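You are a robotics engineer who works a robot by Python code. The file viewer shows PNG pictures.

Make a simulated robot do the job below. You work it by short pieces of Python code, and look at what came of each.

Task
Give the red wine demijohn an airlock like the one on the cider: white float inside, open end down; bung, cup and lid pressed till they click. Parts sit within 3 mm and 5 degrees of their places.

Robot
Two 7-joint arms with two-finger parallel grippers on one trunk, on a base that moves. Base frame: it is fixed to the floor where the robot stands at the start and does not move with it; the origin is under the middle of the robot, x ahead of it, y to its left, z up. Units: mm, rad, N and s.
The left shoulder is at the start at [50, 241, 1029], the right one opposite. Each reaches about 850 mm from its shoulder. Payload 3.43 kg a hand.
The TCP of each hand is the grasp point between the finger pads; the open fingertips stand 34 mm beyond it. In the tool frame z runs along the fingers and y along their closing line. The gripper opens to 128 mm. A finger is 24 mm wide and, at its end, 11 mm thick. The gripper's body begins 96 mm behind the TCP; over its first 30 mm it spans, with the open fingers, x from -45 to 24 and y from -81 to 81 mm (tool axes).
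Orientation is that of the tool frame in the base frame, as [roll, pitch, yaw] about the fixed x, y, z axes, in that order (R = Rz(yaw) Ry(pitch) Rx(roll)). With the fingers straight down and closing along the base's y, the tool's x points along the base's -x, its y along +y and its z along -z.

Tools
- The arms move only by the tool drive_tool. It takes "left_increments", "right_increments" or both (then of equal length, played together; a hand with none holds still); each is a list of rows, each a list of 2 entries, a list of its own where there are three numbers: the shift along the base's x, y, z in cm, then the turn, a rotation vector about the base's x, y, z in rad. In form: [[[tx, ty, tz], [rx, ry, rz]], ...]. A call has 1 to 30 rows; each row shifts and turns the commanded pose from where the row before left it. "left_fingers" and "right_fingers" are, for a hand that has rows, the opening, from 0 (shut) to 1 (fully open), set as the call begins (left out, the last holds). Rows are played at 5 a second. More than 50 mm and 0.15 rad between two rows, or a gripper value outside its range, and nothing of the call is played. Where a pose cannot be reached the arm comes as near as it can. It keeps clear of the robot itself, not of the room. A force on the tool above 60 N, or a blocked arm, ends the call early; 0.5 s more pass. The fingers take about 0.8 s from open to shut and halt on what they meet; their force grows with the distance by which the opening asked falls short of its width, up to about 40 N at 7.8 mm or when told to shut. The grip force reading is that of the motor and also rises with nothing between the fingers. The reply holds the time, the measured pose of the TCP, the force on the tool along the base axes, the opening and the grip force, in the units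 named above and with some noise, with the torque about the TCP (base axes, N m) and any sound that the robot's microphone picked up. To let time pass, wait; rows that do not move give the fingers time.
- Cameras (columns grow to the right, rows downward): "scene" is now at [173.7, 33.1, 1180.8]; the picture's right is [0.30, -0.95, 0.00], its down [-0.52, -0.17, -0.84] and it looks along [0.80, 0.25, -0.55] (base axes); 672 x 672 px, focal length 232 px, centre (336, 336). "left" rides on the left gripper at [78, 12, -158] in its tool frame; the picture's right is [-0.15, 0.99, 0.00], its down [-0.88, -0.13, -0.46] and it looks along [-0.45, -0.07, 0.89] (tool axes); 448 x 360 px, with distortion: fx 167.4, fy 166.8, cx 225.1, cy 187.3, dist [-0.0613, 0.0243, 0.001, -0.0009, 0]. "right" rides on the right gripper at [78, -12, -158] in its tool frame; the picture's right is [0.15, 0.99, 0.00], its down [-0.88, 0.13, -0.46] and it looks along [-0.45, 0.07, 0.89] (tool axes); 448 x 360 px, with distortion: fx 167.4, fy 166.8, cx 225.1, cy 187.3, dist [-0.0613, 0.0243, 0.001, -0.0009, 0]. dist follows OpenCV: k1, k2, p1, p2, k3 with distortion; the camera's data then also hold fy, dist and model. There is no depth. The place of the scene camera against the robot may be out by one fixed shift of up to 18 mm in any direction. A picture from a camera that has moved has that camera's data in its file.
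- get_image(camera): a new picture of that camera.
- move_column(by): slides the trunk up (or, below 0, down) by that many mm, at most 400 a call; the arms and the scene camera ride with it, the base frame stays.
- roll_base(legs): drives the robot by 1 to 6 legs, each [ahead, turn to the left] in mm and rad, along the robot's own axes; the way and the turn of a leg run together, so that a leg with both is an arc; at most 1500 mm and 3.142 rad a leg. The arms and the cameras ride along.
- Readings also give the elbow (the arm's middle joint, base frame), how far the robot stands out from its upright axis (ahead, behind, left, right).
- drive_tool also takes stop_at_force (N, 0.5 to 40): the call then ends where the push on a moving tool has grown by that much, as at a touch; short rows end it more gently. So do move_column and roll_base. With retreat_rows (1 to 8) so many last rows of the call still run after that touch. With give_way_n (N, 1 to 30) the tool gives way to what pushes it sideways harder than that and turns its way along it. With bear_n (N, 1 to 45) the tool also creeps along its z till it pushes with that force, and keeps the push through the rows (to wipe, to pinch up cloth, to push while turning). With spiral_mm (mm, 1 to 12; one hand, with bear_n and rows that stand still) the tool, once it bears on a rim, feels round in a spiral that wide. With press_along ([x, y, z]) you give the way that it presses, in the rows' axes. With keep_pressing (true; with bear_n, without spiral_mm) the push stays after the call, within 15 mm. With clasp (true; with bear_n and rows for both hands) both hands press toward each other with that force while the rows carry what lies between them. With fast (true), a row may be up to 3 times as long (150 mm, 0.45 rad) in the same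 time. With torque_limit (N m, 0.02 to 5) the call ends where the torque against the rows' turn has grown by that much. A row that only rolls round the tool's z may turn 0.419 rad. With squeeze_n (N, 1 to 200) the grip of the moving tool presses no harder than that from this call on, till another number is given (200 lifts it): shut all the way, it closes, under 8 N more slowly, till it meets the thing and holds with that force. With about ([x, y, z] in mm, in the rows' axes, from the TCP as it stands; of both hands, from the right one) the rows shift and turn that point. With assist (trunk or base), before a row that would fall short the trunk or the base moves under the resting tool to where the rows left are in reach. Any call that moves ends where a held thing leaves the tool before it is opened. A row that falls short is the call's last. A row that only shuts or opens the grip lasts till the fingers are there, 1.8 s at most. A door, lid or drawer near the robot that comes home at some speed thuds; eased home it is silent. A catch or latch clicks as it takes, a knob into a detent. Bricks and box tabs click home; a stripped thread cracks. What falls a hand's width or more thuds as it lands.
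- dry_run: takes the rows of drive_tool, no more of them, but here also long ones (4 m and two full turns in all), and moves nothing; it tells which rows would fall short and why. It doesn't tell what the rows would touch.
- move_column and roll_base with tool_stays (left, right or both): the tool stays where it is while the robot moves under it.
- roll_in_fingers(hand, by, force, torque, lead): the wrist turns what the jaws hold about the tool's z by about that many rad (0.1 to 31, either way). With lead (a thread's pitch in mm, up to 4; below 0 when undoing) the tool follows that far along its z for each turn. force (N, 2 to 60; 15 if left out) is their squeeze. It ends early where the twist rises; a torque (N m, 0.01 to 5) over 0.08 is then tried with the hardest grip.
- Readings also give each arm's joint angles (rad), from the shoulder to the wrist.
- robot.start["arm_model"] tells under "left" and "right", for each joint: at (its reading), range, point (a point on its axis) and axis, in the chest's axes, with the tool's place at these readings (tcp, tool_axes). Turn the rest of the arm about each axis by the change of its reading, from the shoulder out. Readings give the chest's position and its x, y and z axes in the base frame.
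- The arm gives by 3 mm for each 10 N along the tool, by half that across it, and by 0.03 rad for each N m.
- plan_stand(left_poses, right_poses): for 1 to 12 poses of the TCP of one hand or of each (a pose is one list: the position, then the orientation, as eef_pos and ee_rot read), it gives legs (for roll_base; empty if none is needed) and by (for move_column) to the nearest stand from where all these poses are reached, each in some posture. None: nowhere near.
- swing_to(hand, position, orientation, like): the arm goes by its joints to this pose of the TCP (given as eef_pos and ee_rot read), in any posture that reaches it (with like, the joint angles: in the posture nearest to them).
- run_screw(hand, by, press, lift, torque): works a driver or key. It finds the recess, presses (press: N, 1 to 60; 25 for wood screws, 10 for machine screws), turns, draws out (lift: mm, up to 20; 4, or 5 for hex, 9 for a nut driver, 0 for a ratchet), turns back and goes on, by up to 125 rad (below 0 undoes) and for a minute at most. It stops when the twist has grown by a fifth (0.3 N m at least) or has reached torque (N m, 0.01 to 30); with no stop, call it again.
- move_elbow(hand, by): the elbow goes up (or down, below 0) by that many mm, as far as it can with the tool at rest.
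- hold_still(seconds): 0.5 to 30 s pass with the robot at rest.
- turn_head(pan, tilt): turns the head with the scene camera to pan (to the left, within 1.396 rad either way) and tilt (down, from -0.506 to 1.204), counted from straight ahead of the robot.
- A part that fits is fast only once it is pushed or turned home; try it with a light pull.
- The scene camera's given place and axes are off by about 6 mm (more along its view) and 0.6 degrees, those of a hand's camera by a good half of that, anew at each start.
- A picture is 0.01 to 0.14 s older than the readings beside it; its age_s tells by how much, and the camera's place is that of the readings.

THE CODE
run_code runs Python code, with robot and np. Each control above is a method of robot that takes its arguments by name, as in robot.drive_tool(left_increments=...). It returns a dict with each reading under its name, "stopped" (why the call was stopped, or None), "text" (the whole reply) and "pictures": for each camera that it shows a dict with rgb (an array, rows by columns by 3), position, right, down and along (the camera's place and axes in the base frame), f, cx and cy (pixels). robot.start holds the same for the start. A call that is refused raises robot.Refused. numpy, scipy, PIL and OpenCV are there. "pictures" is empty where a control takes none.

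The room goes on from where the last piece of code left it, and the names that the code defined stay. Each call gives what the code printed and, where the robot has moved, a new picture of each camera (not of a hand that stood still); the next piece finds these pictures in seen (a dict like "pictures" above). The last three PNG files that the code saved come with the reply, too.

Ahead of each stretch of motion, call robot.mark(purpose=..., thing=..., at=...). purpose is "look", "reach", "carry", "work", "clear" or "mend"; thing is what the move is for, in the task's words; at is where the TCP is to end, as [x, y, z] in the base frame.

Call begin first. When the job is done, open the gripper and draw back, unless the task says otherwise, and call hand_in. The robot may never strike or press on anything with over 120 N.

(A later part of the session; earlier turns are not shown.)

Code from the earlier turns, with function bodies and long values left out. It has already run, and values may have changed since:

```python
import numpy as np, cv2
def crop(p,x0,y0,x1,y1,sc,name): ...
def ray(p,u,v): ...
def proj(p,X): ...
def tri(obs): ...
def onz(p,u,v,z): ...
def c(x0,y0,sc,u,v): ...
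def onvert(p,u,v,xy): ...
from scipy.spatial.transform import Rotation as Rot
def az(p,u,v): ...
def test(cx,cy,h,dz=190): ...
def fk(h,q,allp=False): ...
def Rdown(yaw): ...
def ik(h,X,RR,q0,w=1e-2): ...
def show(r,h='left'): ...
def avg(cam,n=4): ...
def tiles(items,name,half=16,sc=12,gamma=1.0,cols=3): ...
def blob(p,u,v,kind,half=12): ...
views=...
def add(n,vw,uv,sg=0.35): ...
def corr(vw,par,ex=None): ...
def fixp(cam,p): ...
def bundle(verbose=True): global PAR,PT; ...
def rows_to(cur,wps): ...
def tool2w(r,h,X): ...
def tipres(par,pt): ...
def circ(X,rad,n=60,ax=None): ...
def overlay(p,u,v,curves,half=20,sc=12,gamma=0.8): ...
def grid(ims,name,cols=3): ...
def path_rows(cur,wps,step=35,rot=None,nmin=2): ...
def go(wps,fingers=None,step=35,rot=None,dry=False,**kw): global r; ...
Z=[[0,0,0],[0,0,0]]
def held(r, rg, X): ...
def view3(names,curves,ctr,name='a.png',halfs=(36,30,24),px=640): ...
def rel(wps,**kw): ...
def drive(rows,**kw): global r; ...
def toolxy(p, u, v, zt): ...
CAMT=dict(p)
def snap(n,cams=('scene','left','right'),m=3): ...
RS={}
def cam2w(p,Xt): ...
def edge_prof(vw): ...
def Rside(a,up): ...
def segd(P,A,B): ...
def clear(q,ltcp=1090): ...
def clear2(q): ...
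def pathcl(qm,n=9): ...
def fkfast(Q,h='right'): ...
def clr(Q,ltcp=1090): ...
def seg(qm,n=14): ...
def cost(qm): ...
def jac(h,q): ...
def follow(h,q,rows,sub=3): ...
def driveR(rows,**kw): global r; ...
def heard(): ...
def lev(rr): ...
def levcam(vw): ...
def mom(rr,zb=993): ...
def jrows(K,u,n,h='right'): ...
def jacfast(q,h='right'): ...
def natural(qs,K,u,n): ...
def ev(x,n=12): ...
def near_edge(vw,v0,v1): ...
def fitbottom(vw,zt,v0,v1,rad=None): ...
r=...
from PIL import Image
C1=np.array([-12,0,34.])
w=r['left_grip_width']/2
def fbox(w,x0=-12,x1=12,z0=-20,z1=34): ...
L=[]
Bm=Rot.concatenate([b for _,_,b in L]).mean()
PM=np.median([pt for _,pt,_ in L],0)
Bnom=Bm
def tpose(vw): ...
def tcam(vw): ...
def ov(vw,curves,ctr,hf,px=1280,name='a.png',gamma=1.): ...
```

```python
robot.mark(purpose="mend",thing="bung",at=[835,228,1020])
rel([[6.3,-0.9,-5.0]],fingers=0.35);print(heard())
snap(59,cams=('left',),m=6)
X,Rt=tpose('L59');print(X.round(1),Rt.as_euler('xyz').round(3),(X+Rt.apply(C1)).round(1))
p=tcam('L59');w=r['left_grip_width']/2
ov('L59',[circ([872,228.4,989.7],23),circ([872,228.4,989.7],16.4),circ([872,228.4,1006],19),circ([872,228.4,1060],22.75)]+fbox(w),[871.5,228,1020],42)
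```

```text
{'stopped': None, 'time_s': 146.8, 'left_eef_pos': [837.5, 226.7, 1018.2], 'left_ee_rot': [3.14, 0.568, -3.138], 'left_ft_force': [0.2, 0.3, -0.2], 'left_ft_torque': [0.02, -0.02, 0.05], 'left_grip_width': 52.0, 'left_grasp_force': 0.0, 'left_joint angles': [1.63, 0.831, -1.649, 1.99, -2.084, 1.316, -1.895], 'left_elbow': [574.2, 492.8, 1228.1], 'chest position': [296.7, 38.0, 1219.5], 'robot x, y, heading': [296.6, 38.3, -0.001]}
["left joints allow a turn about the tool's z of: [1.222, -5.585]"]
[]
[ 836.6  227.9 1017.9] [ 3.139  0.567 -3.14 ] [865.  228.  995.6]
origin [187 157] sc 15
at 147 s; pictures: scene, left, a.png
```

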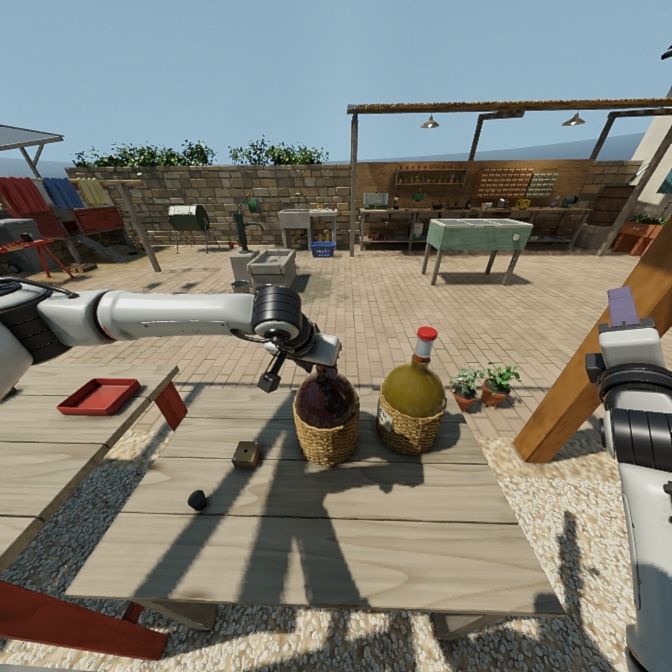

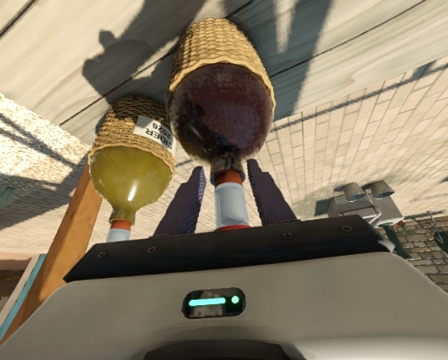

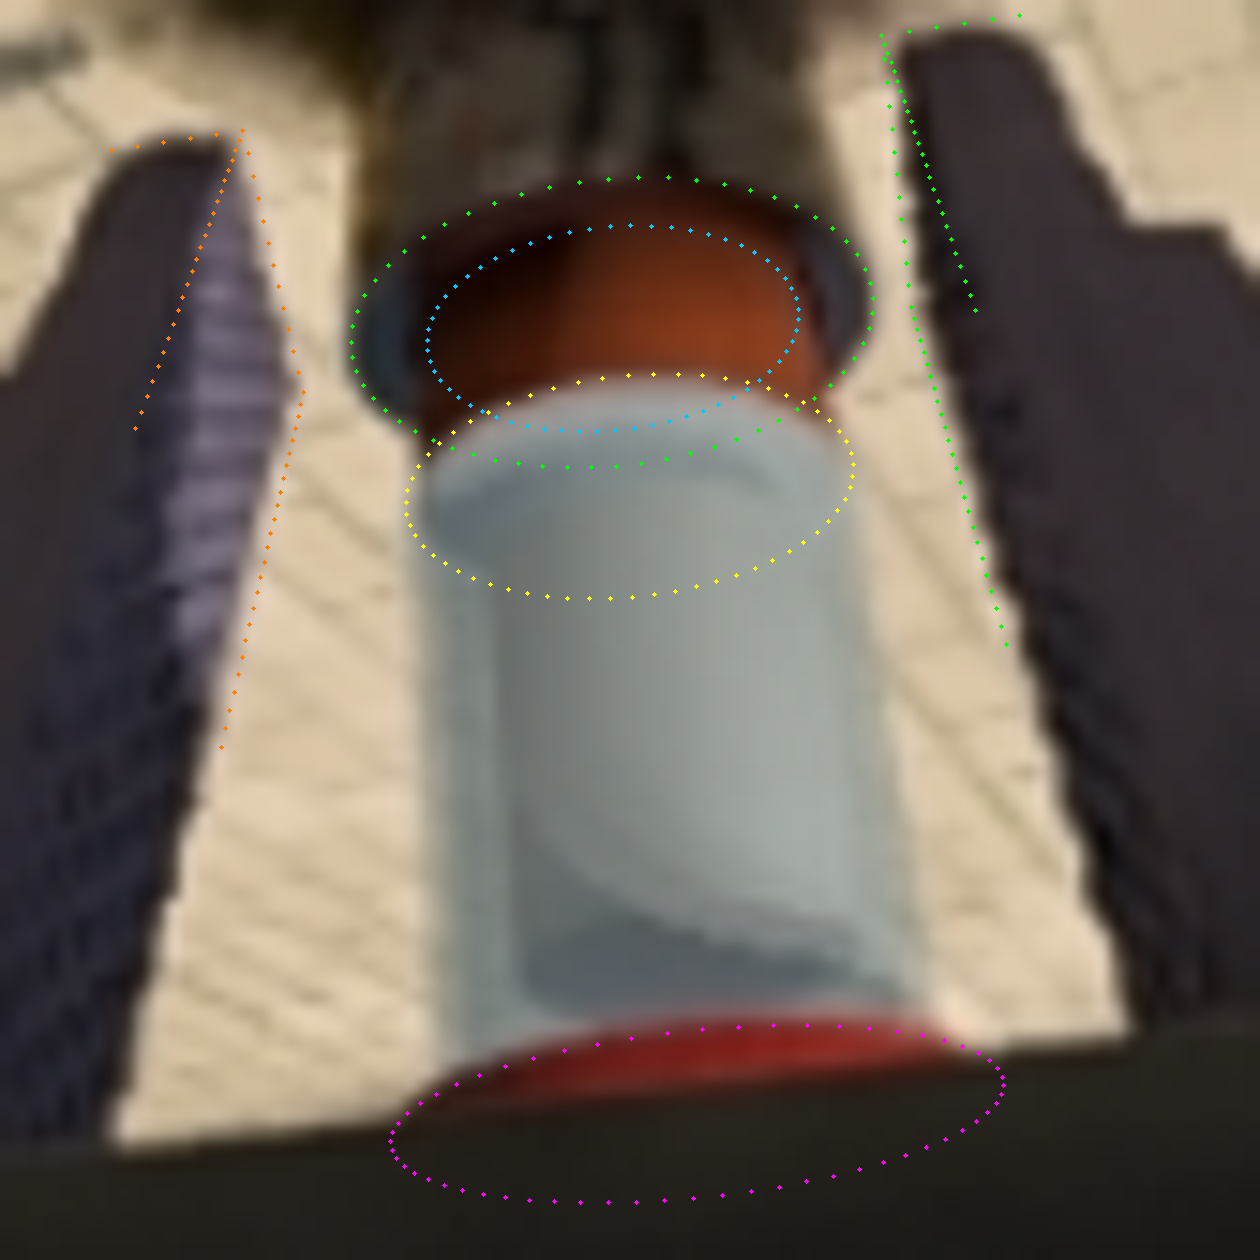

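```python
rel([[-1.3,0.2,2.9]]);print(heard())
snap(60,cams=('left',),m=6)
X,Rt=tpose('L60');print(X.round(1),Rt.as_euler('xyz').round(3),(X+Rt.apply(C1)).round(1))
p=tcam('L60');w=r['left_grip_width']/2
ov('L60',[circ([872,228.3,989.7],23),circ([872,228.3,989.7],16.4),circ([872,228.3,1006],19),circ([872,228.3,1060],22.75)]+fbox(w),[871.5,228,1020],42)
```

```text
{'stopped': None, 'time_s': 148.3, 'left_eef_pos': [836.4, 227.3, 1022.1], 'left_ee_rot': [3.14, 0.568, -3.138], 'left_ft_force': [0.1, -0.3, 0.1], 'left_ft_torque': [-0.03, 0.01, 0.03], 'left_grip_width': 45.8, 'left_grasp_force': 0.1, 'left_joint angles': [1.635, 0.833, -1.644, 1.991, -2.077, 1.319, -1.901], 'left_elbow': [573.9, 494.4, 1230.4], 'chest position': [296.7, 38.0, 1219.5], 'robot x, y, heading': [296.6, 38.3, -0.001]}
["left joints allow a turn about the tool's z of: [1.222, -5.585]"]
[]
[ 837.1  228.8 1022.8] [ 3.141  0.568 -3.14 ] [ 865.5  228.8 1000.6]
origin [186 154] sc 15
at 148 s; pictures: scene, left, a.png
```

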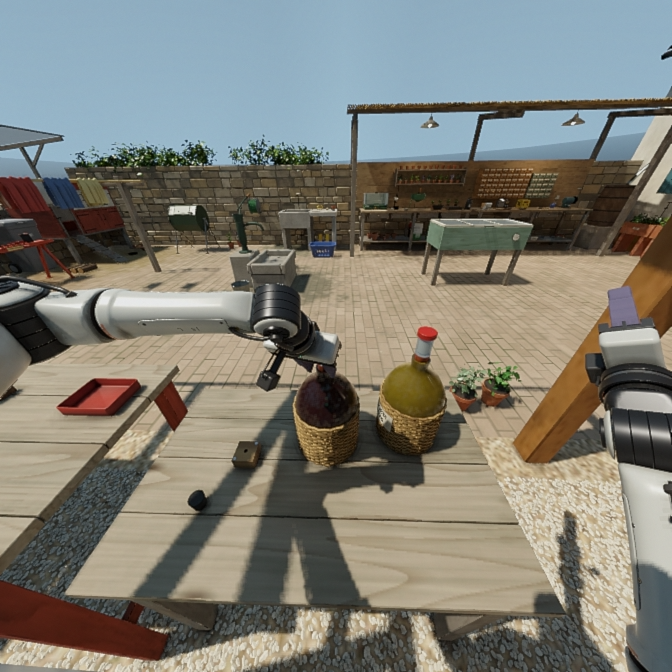

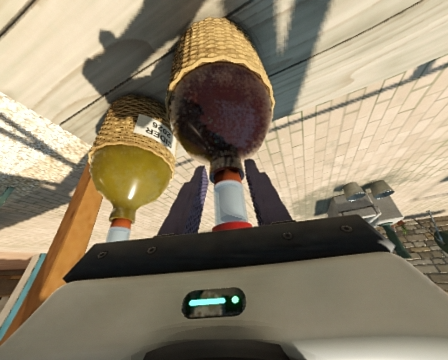

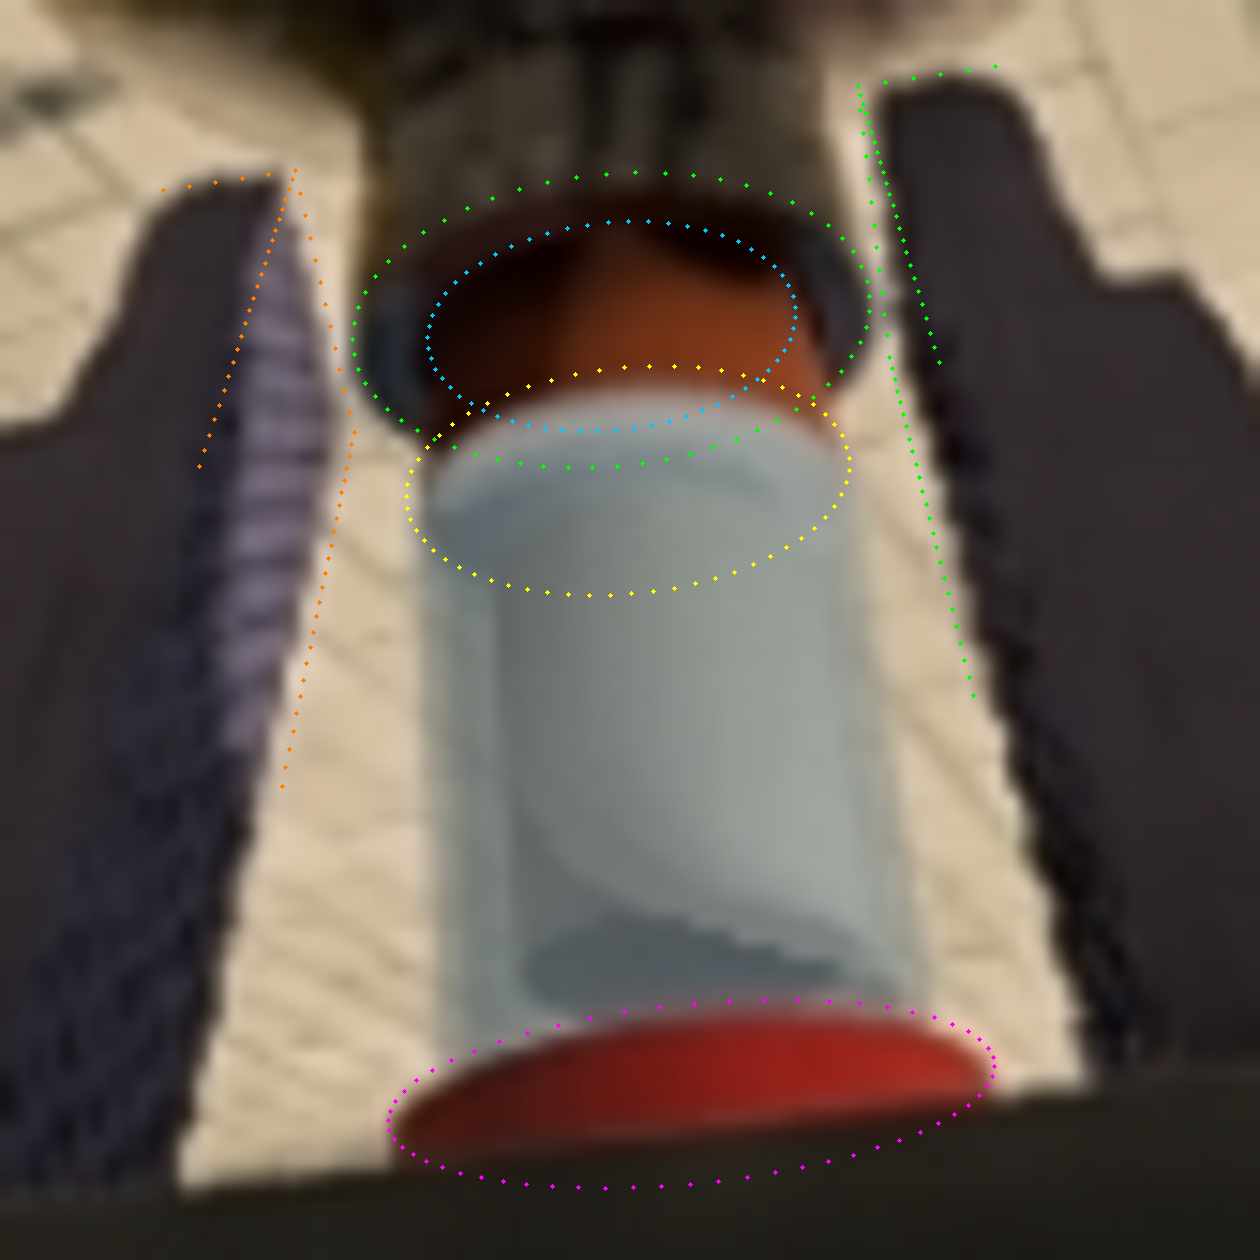

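```python
drive([[[-0.02,0,-0.15],[0,0,0]],Z,Z,Z],left_fingers=0.0,squeeze_n=14);print(heard())
snap(61,cams=('left',),m=6)
X,Rt=tpose('L61');print(X.round(1),Rt.as_euler('xyz').round(3),(X+Rt.apply(C1)).round(1))
p=tcam('L61');w=r['left_grip_width']/2
ov('L61',[circ([872,228.3,989.7],23),circ([872,228.3,989.7],16.4),circ([872,228.3,1006],19),circ([872,228.3,1060],22.75)]+fbox(w),[871.5,228,1020],42,gamma=.75)
```

```text
{'stopped': None, 'time_s': 149.5, 'left_eef_pos': [836.5, 227.1, 1020.0], 'left_ee_rot': [3.142, 0.568, -3.14], 'left_ft_force': [0.5, 0.1, -0.2], 'left_ft_torque': [0.0, 0.03, 0.01], 'left_grip_width': 29.1, 'left_grasp_force': 3.7, 'left_joint angles': [1.632, 0.834, -1.646, 1.995, -2.08, 1.318, -1.899], 'left_elbow': [571.3, 494.9, 1232.2], 'chest position': [296.7, 38.0, 1219.5], 'robot x, y, heading': [296.6, 38.3, -0.001]}
['left_mean force: [0.05, 0.01, 0.14]', 'right_mean force: [0.1, 0.18, -0.41]', "left joints allow a turn about the tool's z of: [1.222, -5.585]", 'heard: snap']
['heard: snap']
[ 835.3  228.3 1020.1] [3.14  0.567 3.141] [863.7 228.3 997.9]
origin [187 156] sc 15
at 149 s; pictures: scene, left, a.png
```

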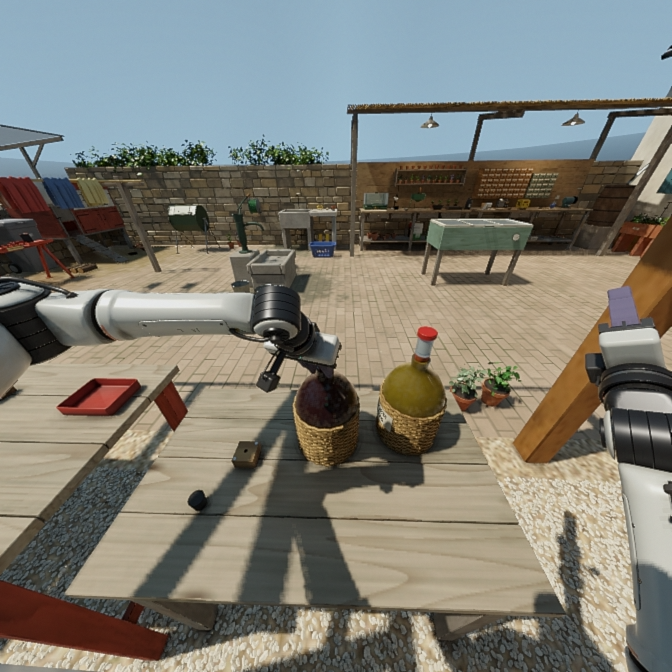

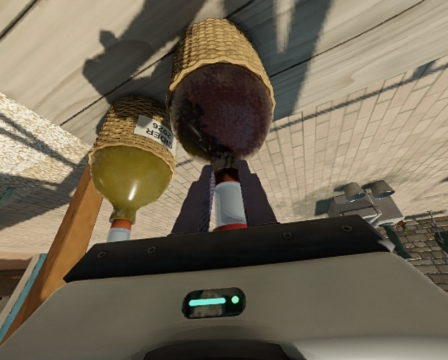

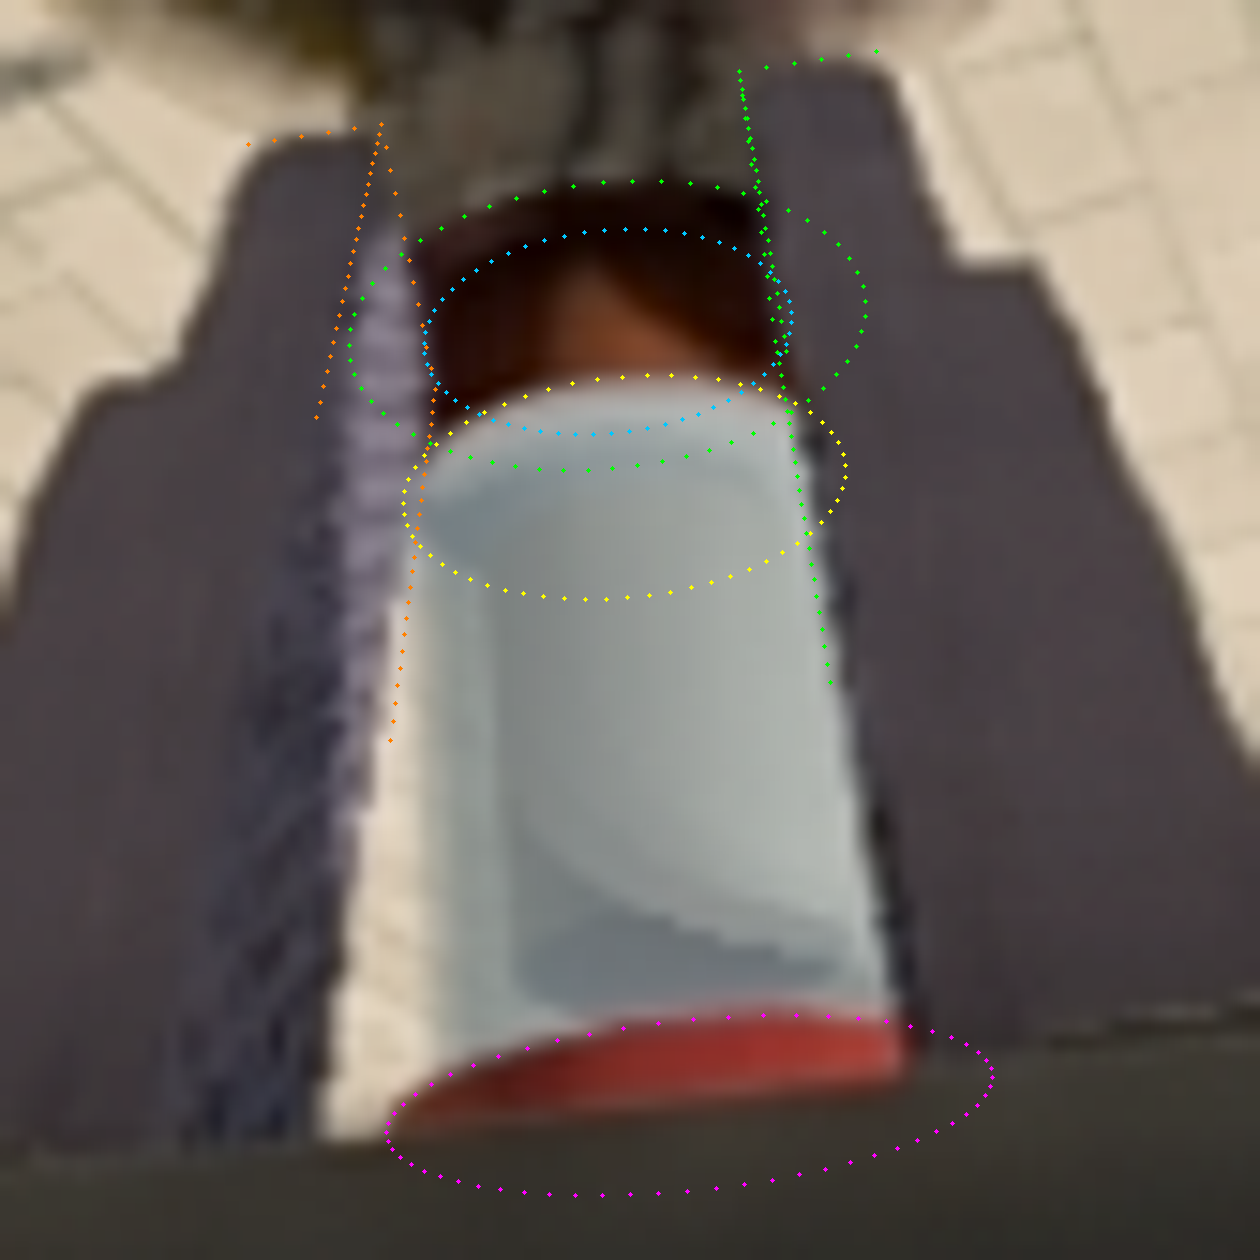

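```python
r=robot.hold_still(seconds=0.5);show(r);print([l for l in r['text'].split('\n') if 'mean' in l or 'heard' in l])
snap(62,cams=('left',),m=8)
from scipy.ndimage import map_coordinates
def edges(vw,ax=(872,228.3)):
    p=tcam(vw);a=p['rgb'].astype(float);out={}
    # profiles in z on the front of the stack
    for nm,rad,z0,fn,hw in (('neck',23,989.7,lambda c:c[:,1],2.6),('cup',19,1006,lambda c:c[:,2],4),('lid',22.75,1060,lambda c:c[:,1],3.5)):
        zs=z0+np.linspace(-hw,hw,41)+(0 if nm!='cup' else .5);pr=0
        for an in np.radians(np.linspace(-22,22,12)):
            P=np.stack([ax[0]-rad*np.cos(an)+0*zs,ax[1]+rad*np.sin(an)+0*zs,zs],1);uv=proj(p,P)
            c=np.stack([map_coordinates(a[...,k],[uv[:,1],uv[:,0]],order=3) for k in range(3)],1);pr=pr+fn(c)/12
        g=np.abs(np.gradient(pr));g=np.clip(g-0.25*g.max(),0,None);out[nm]=round(float((g*zs).sum()/g.sum()),2)
    return out
for k in('L58','L59','L60','L61','L62'):
    e=edges(k);print(k,e,'cup-neck',round(e['cup']-e['neck'],2),'lid-cup',round(e['lid']-e['cup'],2))
```

```text
{'stopped': None, 'time_s': 150.0, 'left_eef_pos': [835.5, 228.3, 1021.7], 'left_ee_rot': [3.14, 0.568, -3.14], 'left_ft_force': [-0.9, 0.7, 0.7], 'left_ft_torque': [-0.03, 0.0, 0.0], 'left_grip_width': 27.1, 'left_grasp_force': 9.2, 'left_joint angles': [1.632, 0.834, -1.646, 1.997, -2.08, 1.319, -1.897], 'left_elbow': [569.5, 496.0, 1232.3], 'chest position': [296.6, 38.0, 1219.5], 'robot x, y, heading': [296.6, 38.3, -0.001]}
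['left_mean force: [-0.86, 0.14, 0.47]', 'right_mean force: [-0.33, -0.05, -0.03]']
L58 {'neck': 989.7, 'cup': 1006.61, 'lid': 1060.07} cup-neck 16.91 lid-cup 53.46
L59 {'neck': 989.65, 'cup': 1006.27, 'lid': 1059.59} cup-neck 16.62 lid-cup 53.32
L60 {'neck': 991.1, 'cup': 1008.18, 'lid': 1061.05} cup-neck 17.08 lid-cup 52.87
L61 {'neck': 989.59, 'cup': 1006.33, 'lid': 1059.92} cup-neck 16.74 lid-cup 53.59
L62 {'neck': 991.77, 'cup': 1009.22, 'lid': 1062.38} cup-neck 17.45 lid-cup 53.16
at 150 s; pictures: scene
```

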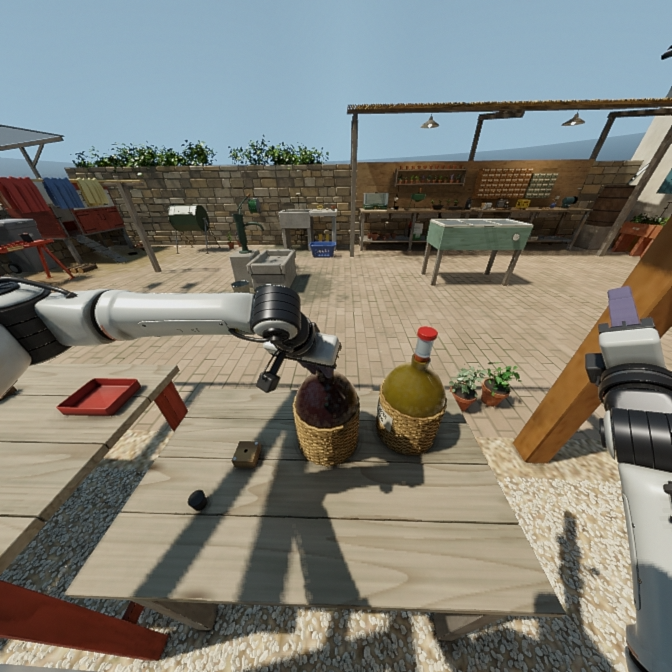

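```python
def edges(vw,ax=(872,228.3),an0=18):
    p=tcam(vw);a=p['rgb'].astype(float);out={}
    for nm,rad,z0,fn,hw in (('neck',23,989.7,lambda c:c[:,1],3),('cup',19,1006.5,lambda c:c[:,2],4),('lid',22.75,1060,lambda c:c[:,1],3.5)):
        for it in range(6):
            zs=z0+np.linspace(-hw,hw,61);pr=0
            for an in np.radians(np.linspace(-an0,an0,12)):
                P=np.stack([ax[0]-rad*np.cos(an)+0*zs,ax[1]+rad*np.sin(an)+0*zs,zs],1);uv=proj(p,P)
                c=np.stack([map_coordinates(a[...,k],[uv[:,1],uv[:,0]],order=3) for k in range(3)],1);pr=pr+fn(c)/12
            g=np.abs(np.gradient(pr));g=np.clip(g-0.25*g.max(),0,None);z0=float((g*zs).sum()/g.sum())
        out[nm]=round(z0,2)
    return out
snap(63,cams=('left',),m=8)
for k in('L58','L59','L60','L61','L62','L63'):
    e=edges(k);print(k,e,'cup-neck',round(e['cup']-e['neck'],2),'lid-cup',round(e['lid']-e['cup'],2),tpose(k)[0].round(1))
ims=[]
for k in('L59','L60','L61','L63'):
    a=views[k][1]['rgb'][152:236,187:271];a=(255*(a/255.)**.7).astype(np.uint8);ims.append(cv2.resize(a,(640,640),interpolation=cv2.INTER_CUBIC))
grid(ims,'a.png',2)
```

```text
L58 {'neck': 989.57, 'cup': 1006.62, 'lid': 1060.07} cup-neck 17.05 lid-cup 53.45 [ 828.9  229.4 1025. ]
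L59 {'neck': 989.66, 'cup': 1006.26, 'lid': 1059.59} cup-neck 16.6 lid-cup 53.33 [ 836.6  227.9 1017.9]
L60 {'neck': 991.12, 'cup': 1008.2, 'lid': 1061.05} cup-neck 17.08 lid-cup 52.85 [ 837.1  228.8 1022.8]
L61 {'neck': 989.57, 'cup': 1006.38, 'lid': 1059.93} cup-neck 16.81 lid-cup 53.55 [ 835.3  228.3 1020.1]
L62 {'neck': 992.16, 'cup': 1009.24, 'lid': 1062.36} cup-neck 17.08 lid-cup 53.12 [ 835.7  227.  1021.8]
L63 {'neck': 992.16, 'cup': 1009.24, 'lid': 1062.36} cup-neck 17.08 lid-cup 53.12 [ 835.7  227.  1021.8]
at 150 s; pictures: a.png
```

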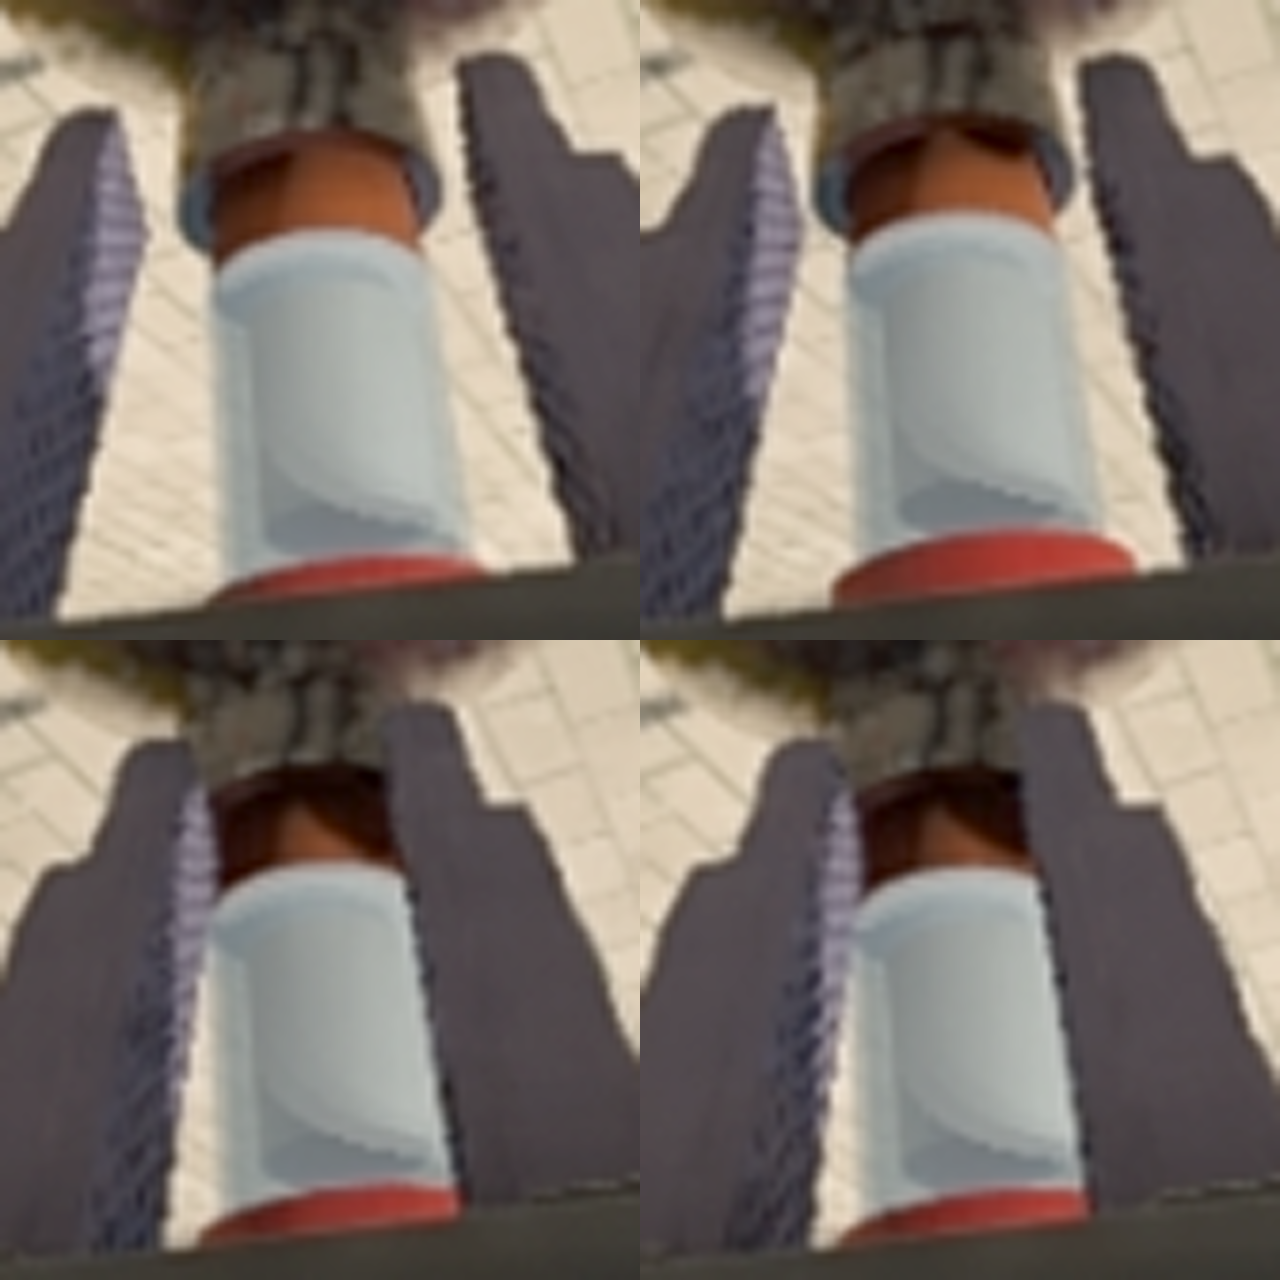

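```python
robot.mark(purpose="work",thing="bung",at=[836,228,1018])
drive([[[0.03,0,-0.15],[0,0,0]],[[0.03,0,-0.15],[0,0,0]],[[0.0,0,-0.1],[0,0,0]],Z,Z]);print(heard())
```

```text
{'stopped': None, 'time_s': 151.3, 'left_eef_pos': [834.6, 227.5, 1019.9], 'left_ee_rot': [3.14, 0.572, -3.14], 'left_ft_force': [-5.0, 1.9, 6.3], 'left_ft_torque': [0.08, -0.07, 0.01], 'left_grip_width': 26.3, 'left_grasp_force': 11.8, 'left_joint angles': [1.628, 0.834, -1.648, 2.002, -2.093, 1.319, -1.888], 'left_elbow': [571.2, 495.1, 1230.7], 'chest position': [297.2, 38.7, 1219.5], 'robot x, y, heading': [296.6, 38.3, -0.001]}
['left_mean force: [-4.6, 2.46, 6.25]', 'right_mean force: [0.16, 0.12, -0.24]', "left joints allow a turn about the tool's z of: [1.222, -5.585]"]
[]
at 151 s; pictures: scene
```

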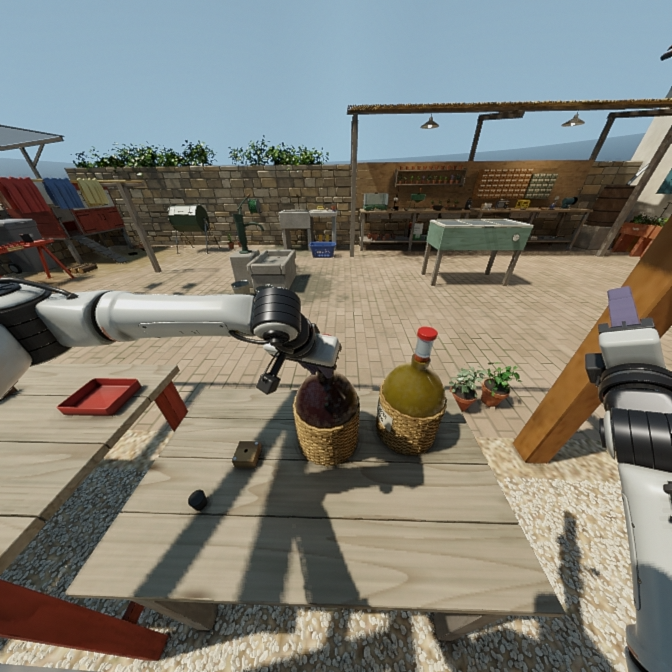

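```python
robot.mark(purpose="work",thing="bung",at=[835,228,1022])
drive([[[-0.02,0.03,0.2],[0,0,0]],[[-0.02,0.03,0.2],[0,0,0]],[[0.0,0,0.17],[0,0,0]],Z,Z]);print(heard())
snap(64,cams=('left',),m=8)
for k in('L63','L64'):
    e=edges(k);print(k,e,'cup-neck',round(e['cup']-e['neck'],2),'lid-cup',round(e['lid']-e['cup'],2),tpose(k)[0].round(1))
ims=[]
for k in('L63','L64'):
    a=views[k][1]['rgb'][152:236,187:271];a=(255*(a/255.)**.7).astype(np.uint8);ims.append(cv2.resize(a,(640,640),interpolation=cv2.INTER_CUBIC))
grid(ims,'a.png',2)
```

```text
{'stopped': None, 'time_s': 153.2, 'left_eef_pos': [834.4, 227.8, 1020.3], 'left_ee_rot': [3.141, 0.564, 3.138], 'left_ft_force': [-2.0, -0.6, -4.4], 'left_ft_torque': [-0.04, 0.2, -0.07], 'left_grip_width': 25.4, 'left_grasp_force': 12.2, 'left_joint angles': [1.63, 0.838, -1.644, 1.998, -2.077, 1.319, -1.902], 'left_elbow': [572.9, 496.1, 1231.9], 'chest position': [297.5, 37.4, 1219.6], 'robot x, y, heading': [296.6, 38.3, -0.001]}
['left_mean force: [-2.55, -0.95, -5.68]', 'right_mean force: [0.15, -0.15, 0.05]', "left joints allow a turn about the tool's z of: [1.222, -5.585]"]
[]
L63 {'neck': 992.16, 'cup': 1009.24, 'lid': 1062.36} cup-neck 17.08 lid-cup 53.12 [ 835.7  227.  1021.8]
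L64 {'neck': 991.17, 'cup': 1008.44, 'lid': 1062.1} cup-neck 17.27 lid-cup 53.66 [ 833.   228.1 1021.7]
at 153 s; pictures: scene, a.png
```

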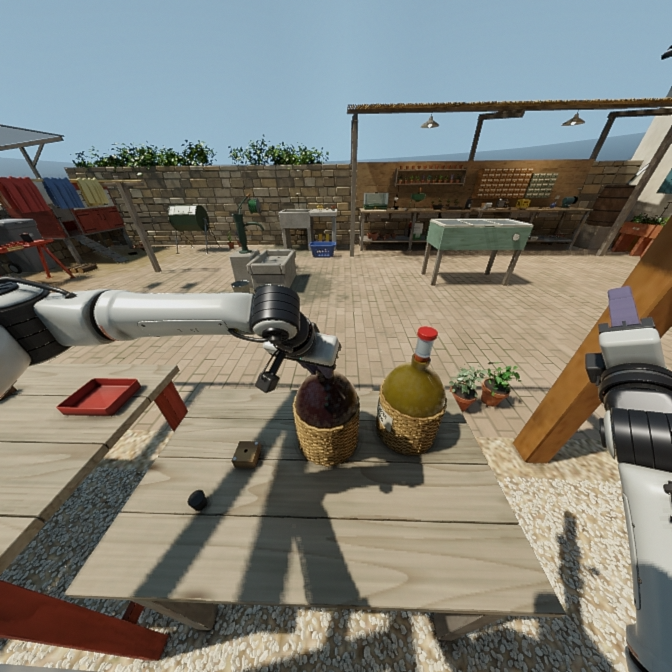

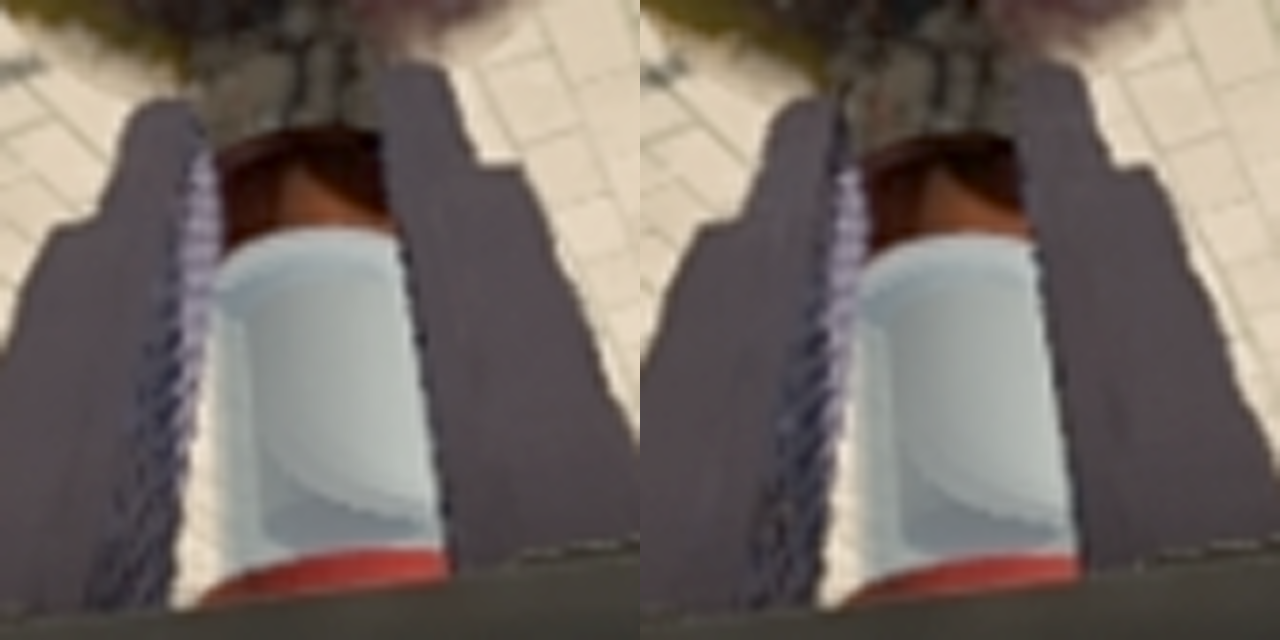

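```python
robot.mark(purpose="clear",thing="bung",at=[835,228,1020])
drive([[[-0.04,0,-0.19],[0,0,0]],Z,Z]);print(heard())
for n in sorted(k for k in RS if isinstance(k,int)):
    rr=RS[n]
    if rr.get('heard'): print(n,rr['time_s'],rr['heard'],rr['left_ft_force'],rr['left_ft_torque'],rr['left_eef_pos'],mom(rr))
for n in range(48,57):
    rr=RS[n];print(n,rr['time_s'],rr.get('heard'),rr['left_ft_force'],rr['left_ft_torque'],rr['left_eef_pos'],rr['left_grip_width'],mom(rr))
```

```text
{'stopped': None, 'time_s': 153.8, 'left_eef_pos': [834.3, 227.8, 1020.2], 'left_ee_rot': [-3.141, 0.565, 3.138], 'left_ft_force': [-3.4, -1.0, 0.6], 'left_ft_torque': [-0.06, 0.17, 0.0], 'left_grip_width': 25.4, 'left_grasp_force': 11.7, 'left_joint angles': [1.63, 0.838, -1.644, 2.002, -2.08, 1.319, -1.899], 'left_elbow': [569.4, 493.3, 1232.3], 'chest position': [297.3, 37.3, 1219.6], 'robot x, y, heading': [296.6, 38.3, -0.001]}
['left_mean force: [-3.01, -0.44, -0.04]', 'right_mean force: [-0.42, -0.02, -0.11]', "left joints allow a turn about the tool's z of: [1.222, -5.585]"]
[]
12 35.8 snap [0.5, 2.2, 15.6] [0.12, 0.08, -0.05] [871.9, 227.8, 1078.0] [-0.07  0.12 -0.05]
13 37.1 pop [0.7, -0.9, 0.2] [0.02, 0.01, 0.0] [871.3, 228.0, 1079.8] [0.1  0.07 0.  ]
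29 75.2 pop [-0.6, -0.2, 0.3] [0.02, 0.04, 0.0] [872.2, 229.6, 1111.3] [ 0.04 -0.03  0.  ]
31 78.8 snap [-0.9, -0.1, -0.1] [0.0, -0.01, 0.01] [869.9, 228.1, 1110.9] [ 0.01 -0.12  0.01]
33 84.5 snap, pop [0.5, 0.9, 17.3] [0.1, 0.04, 0.01] [868.5, 228.8, 1076.1] [0.03 0.08 0.01]
41 106.4 snap [0.6, 0.3, 4.2] [-0.05, -0.02, -0.01] [870.6, 227.0, 1102.3] [-0.08  0.05 -0.01]
54 140.2 pop [-0.3, -0.2, 0.1] [0.01, -0.01, -0.03] [870.4, 228.1, 1099.6] [ 0.03 -0.04 -0.03]
55 141.9 snap [0.9, 1.3, 12.1] [0.05, -0.06, 0.02] [872.5, 226.2, 1096.8] [-0.08  0.03  0.02]
56 141.9 snap [0.9, 1.3, 12.1] [0.05, -0.06, 0.02] [872.5, 226.2, 1096.8] [-0.08  0.03  0.02]
61 149.5 snap [0.5, 0.1, -0.2] [0.0, 0.03, 0.01] [836.5, 227.1, 1020.0] [-0.    0.04  0.01]
48 127.8 None [-0.4, -0.7, 0.3] [0.0, 0.0, 0.0] [658.2, -9.5, 792.5] 67.5 [-0.14  0.08  0.  ]
49 130.4 None [-0.2, 0.5, 0.5] [0.0, -0.02, -0.01] [660.5, -7.4, 740.9] 67.5 [ 0.13  0.03 -0.01]
50 132.5 None [0.6, -0.7, -0.2] [0.0, -0.01, -0.02] [661.2, -9.1, 740.5] 45.0 [-0.18 -0.16 -0.02]
51 136.3 None [-0.3, 0.0, -0.3] [-0.01, -0.05, 0.04] [870.6, 229.4, 1147.6] 45.0 [-0.01 -0.1   0.04]
52 137.5 None [0.6, -0.8, 0.1] [-0.01, 0.0, -0.01] [872.4, 228.1, 1107.7] 45.0 [ 0.08  0.07 -0.01]
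53 139.6 None [0.6, -0.2, -0.4] [0.01, -0.05, 0.01] [872.0, 227.3, 1102.0] 45.0 [0.03 0.02 0.01]
54 140.2 pop [-0.3, -0.2, 0.1] [0.01, -0.01, -0.03] [870.4, 228.1, 1099.6] 45.0 [ 0.03 -0.04 -0.03]
55 141.9 snap [0.9, 1.3, 12.1] [0.05, -0.06, 0.02] [872.5, 226.2, 1096.8] 45.1 [-0.08  0.03  0.02]
56 141.9 snap [0.9, 1.3, 12.1] [0.05, -0.06, 0.02] [872.5, 226.2, 1096.8] 45.1 [-0.08  0.03  0.02]
at 154 s; pictures: scene
```

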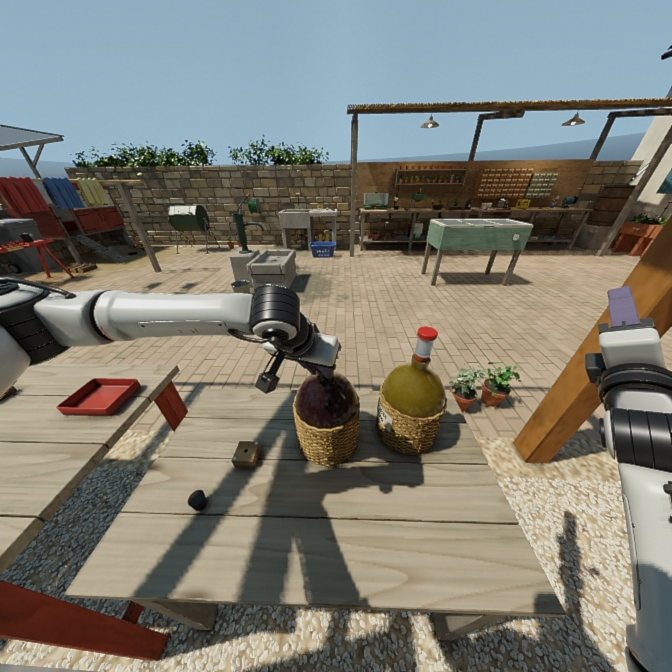

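```python
robot.mark(purpose="reach",thing="cup",at=[843,228,1034])
drive([Z],left_fingers=0.38);print(heard())
if not heard() and r['left_grip_width']>42:
    drive([[[0.2,0,0.4],[0,0,0]],[[0.35,0,0.55],[0,0,0]],[[0.2,0,0.35],[0,0,0]]]);print(heard())
    snap(65,cams=('left',),m=6)
    X,Rt=tpose('L65');print(X.round(1),Rt.as_euler('xyz').round(3),(X+Rt.apply(C1)).round(1),edges('L65'))
    p=tcam('L65');w=r['left_grip_width']/2
    ov('L65',[circ([872,228.3,989.7],23),circ([872,228.3,989.7],16.4),circ([872,228.3,1006],19),circ([872,228.3,1060],22.75)]+fbox(w),[871.5,228,1025],44,gamma=.85)
```

```text
{'stopped': None, 'time_s': 154.9, 'left_eef_pos': [835.9, 227.6, 1021.3], 'left_ee_rot': [-3.141, 0.568, 3.139], 'left_ft_force': [0.1, -0.3, 0.0], 'left_ft_torque': [-0.01, 0.02, -0.01], 'left_grip_width': 48.4, 'left_grasp_force': 0.1, 'left_joint angles': [1.632, 0.838, -1.642, 1.997, -2.077, 1.319, -1.902], 'left_elbow': [571.4, 494.3, 1232.2], 'chest position': [297.4, 37.3, 1219.6], 'robot x, y, heading': [296.6, 38.3, -0.001]}
['left_mean force: [-1.61, -0.21, -1.36]', 'right_mean force: [-0.1, -0.29, -0.04]', "left joints allow a turn about the tool's z of: [1.222, -5.585]"]
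[]
{'stopped': None, 'time_s': 155.7, 'left_eef_pos': [841.8, 228.3, 1032.9], 'left_ee_rot': [3.139, 0.566, 3.137], 'left_ft_force': [-1.0, -0.6, 0.4], 'left_ft_torque': [0.0, 0.0, 0.0], 'left_grip_width': 48.4, 'left_grasp_force': 0.0, 'left_joint angles': [1.653, 0.827, -1.625, 1.967, -2.044, 1.332, -1.934], 'left_elbow': [572.2, 492.1, 1235.9], 'chest position': [297.4, 37.2, 1219.6], 'robot x, y, heading': [296.6, 38.3, -0.001]}
["left joints allow a turn about the tool's z of: [1.222, -5.585]"]
[]
[ 841.   228.4 1034. ] [3.14  0.566 3.138] [ 869.4  228.3 1011.7] {'neck': 989.45, 'cup': 1006.59, 'lid': 1059.93}
origin [184 146] sc 14
at 156 s; pictures: scene, left, a.png
```

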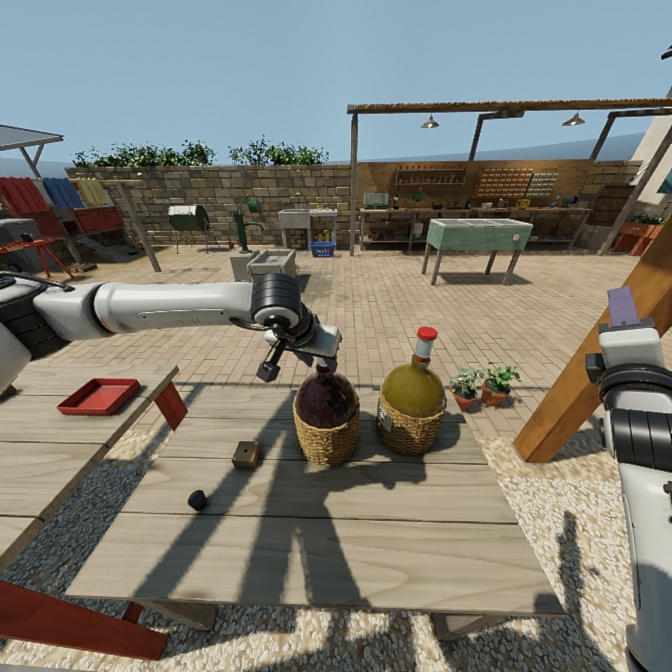

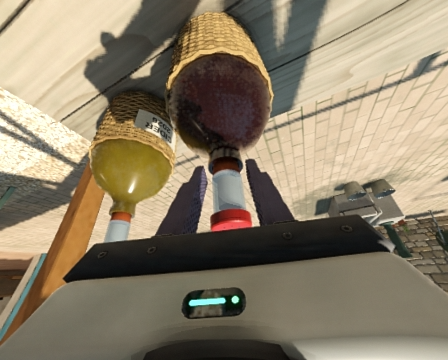

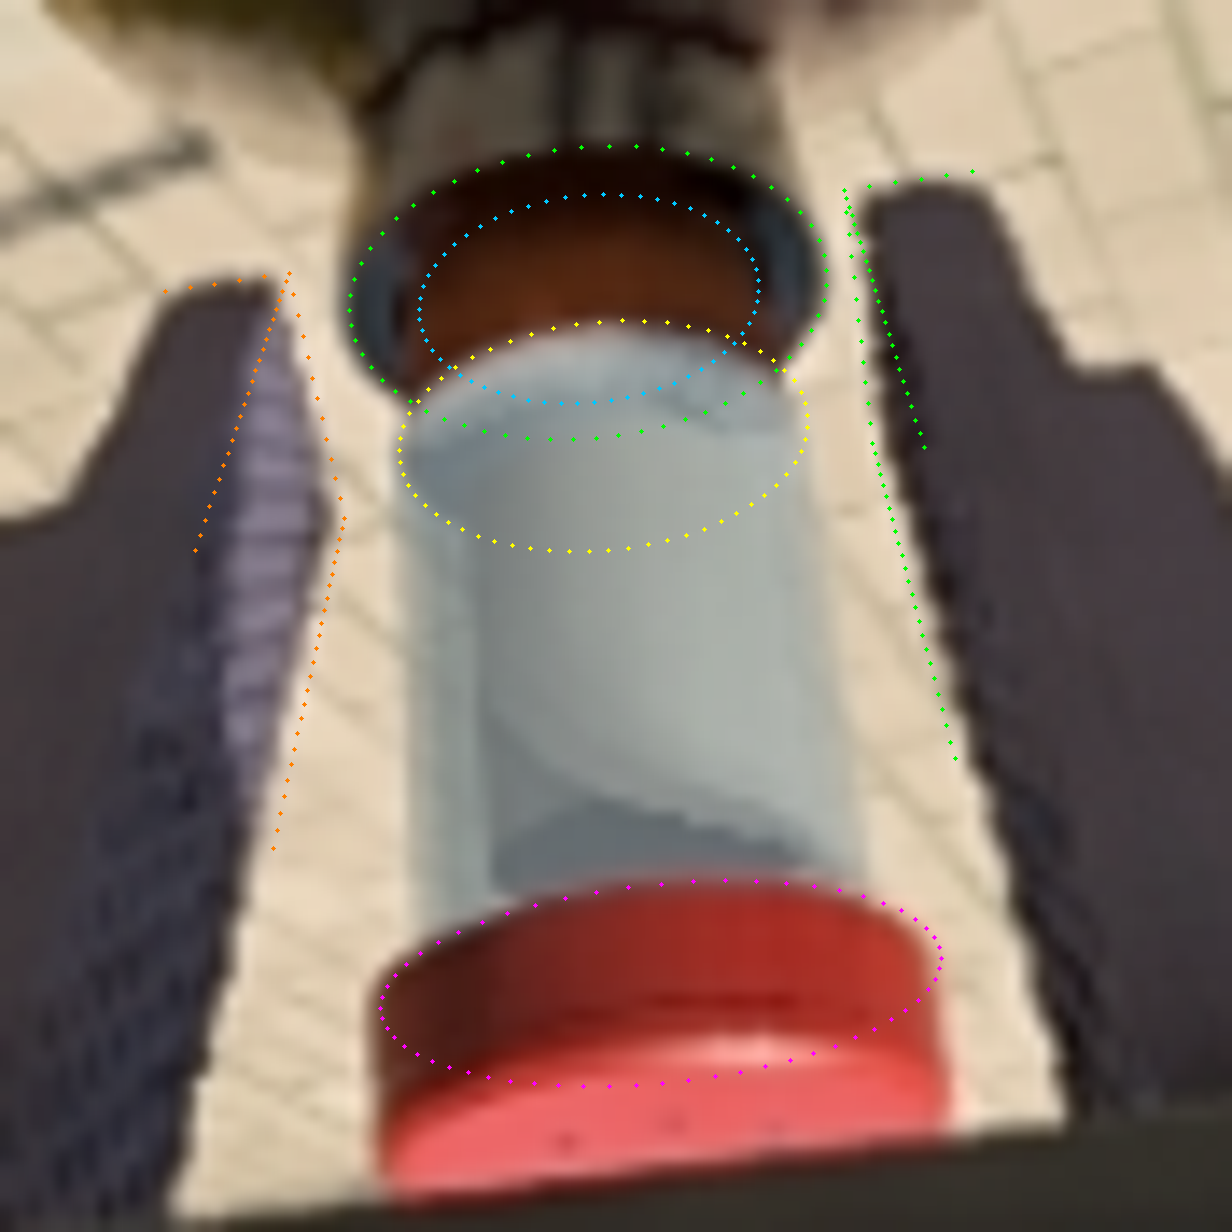

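```python
robot.mark(purpose="work",thing="cup",at=[842,228,1032])
drive([[[0.0,-0.04,0],[0,0,0]],Z,Z,Z,Z,Z],left_fingers=0.0,squeeze_n=11);print(heard())
def momc(rr,zb=993):
    F=np.array(rr['left_ft_force']);M=np.array(rr['left_ft_torque']);d=(np.array(rr['left_eef_pos'])-[872,228,zb])/1000
    return (M+np.cross(d,F)).round(2)
print(momc(r))
```

```text
{'stopped': None, 'time_s': 158.1, 'left_eef_pos': [842.3, 227.8, 1032.9], 'left_ee_rot': [3.139, 0.566, 3.139], 'left_ft_force': [0.5, -0.5, 0.6], 'left_ft_torque': [0.01, 0.0, -0.02], 'left_grip_width': 36.1, 'left_grasp_force': 8.6, 'left_joint angles': [1.653, 0.824, -1.625, 1.965, -2.044, 1.332, -1.932], 'left_elbow': [574.8, 490.9, 1236.6], 'chest position': [297.4, 37.3, 1219.6], 'robot x, y, heading': [296.6, 38.3, -0.001]}
['left_mean force: [0.1, 0.26, 0.06]', 'right_mean force: [0.16, 0.02, 0.09]', "left joints allow a turn about the tool's z of: [1.222, -5.585]"]
[]
[ 0.03  0.04 -0.01]
at 158 s; pictures: scene, left
```

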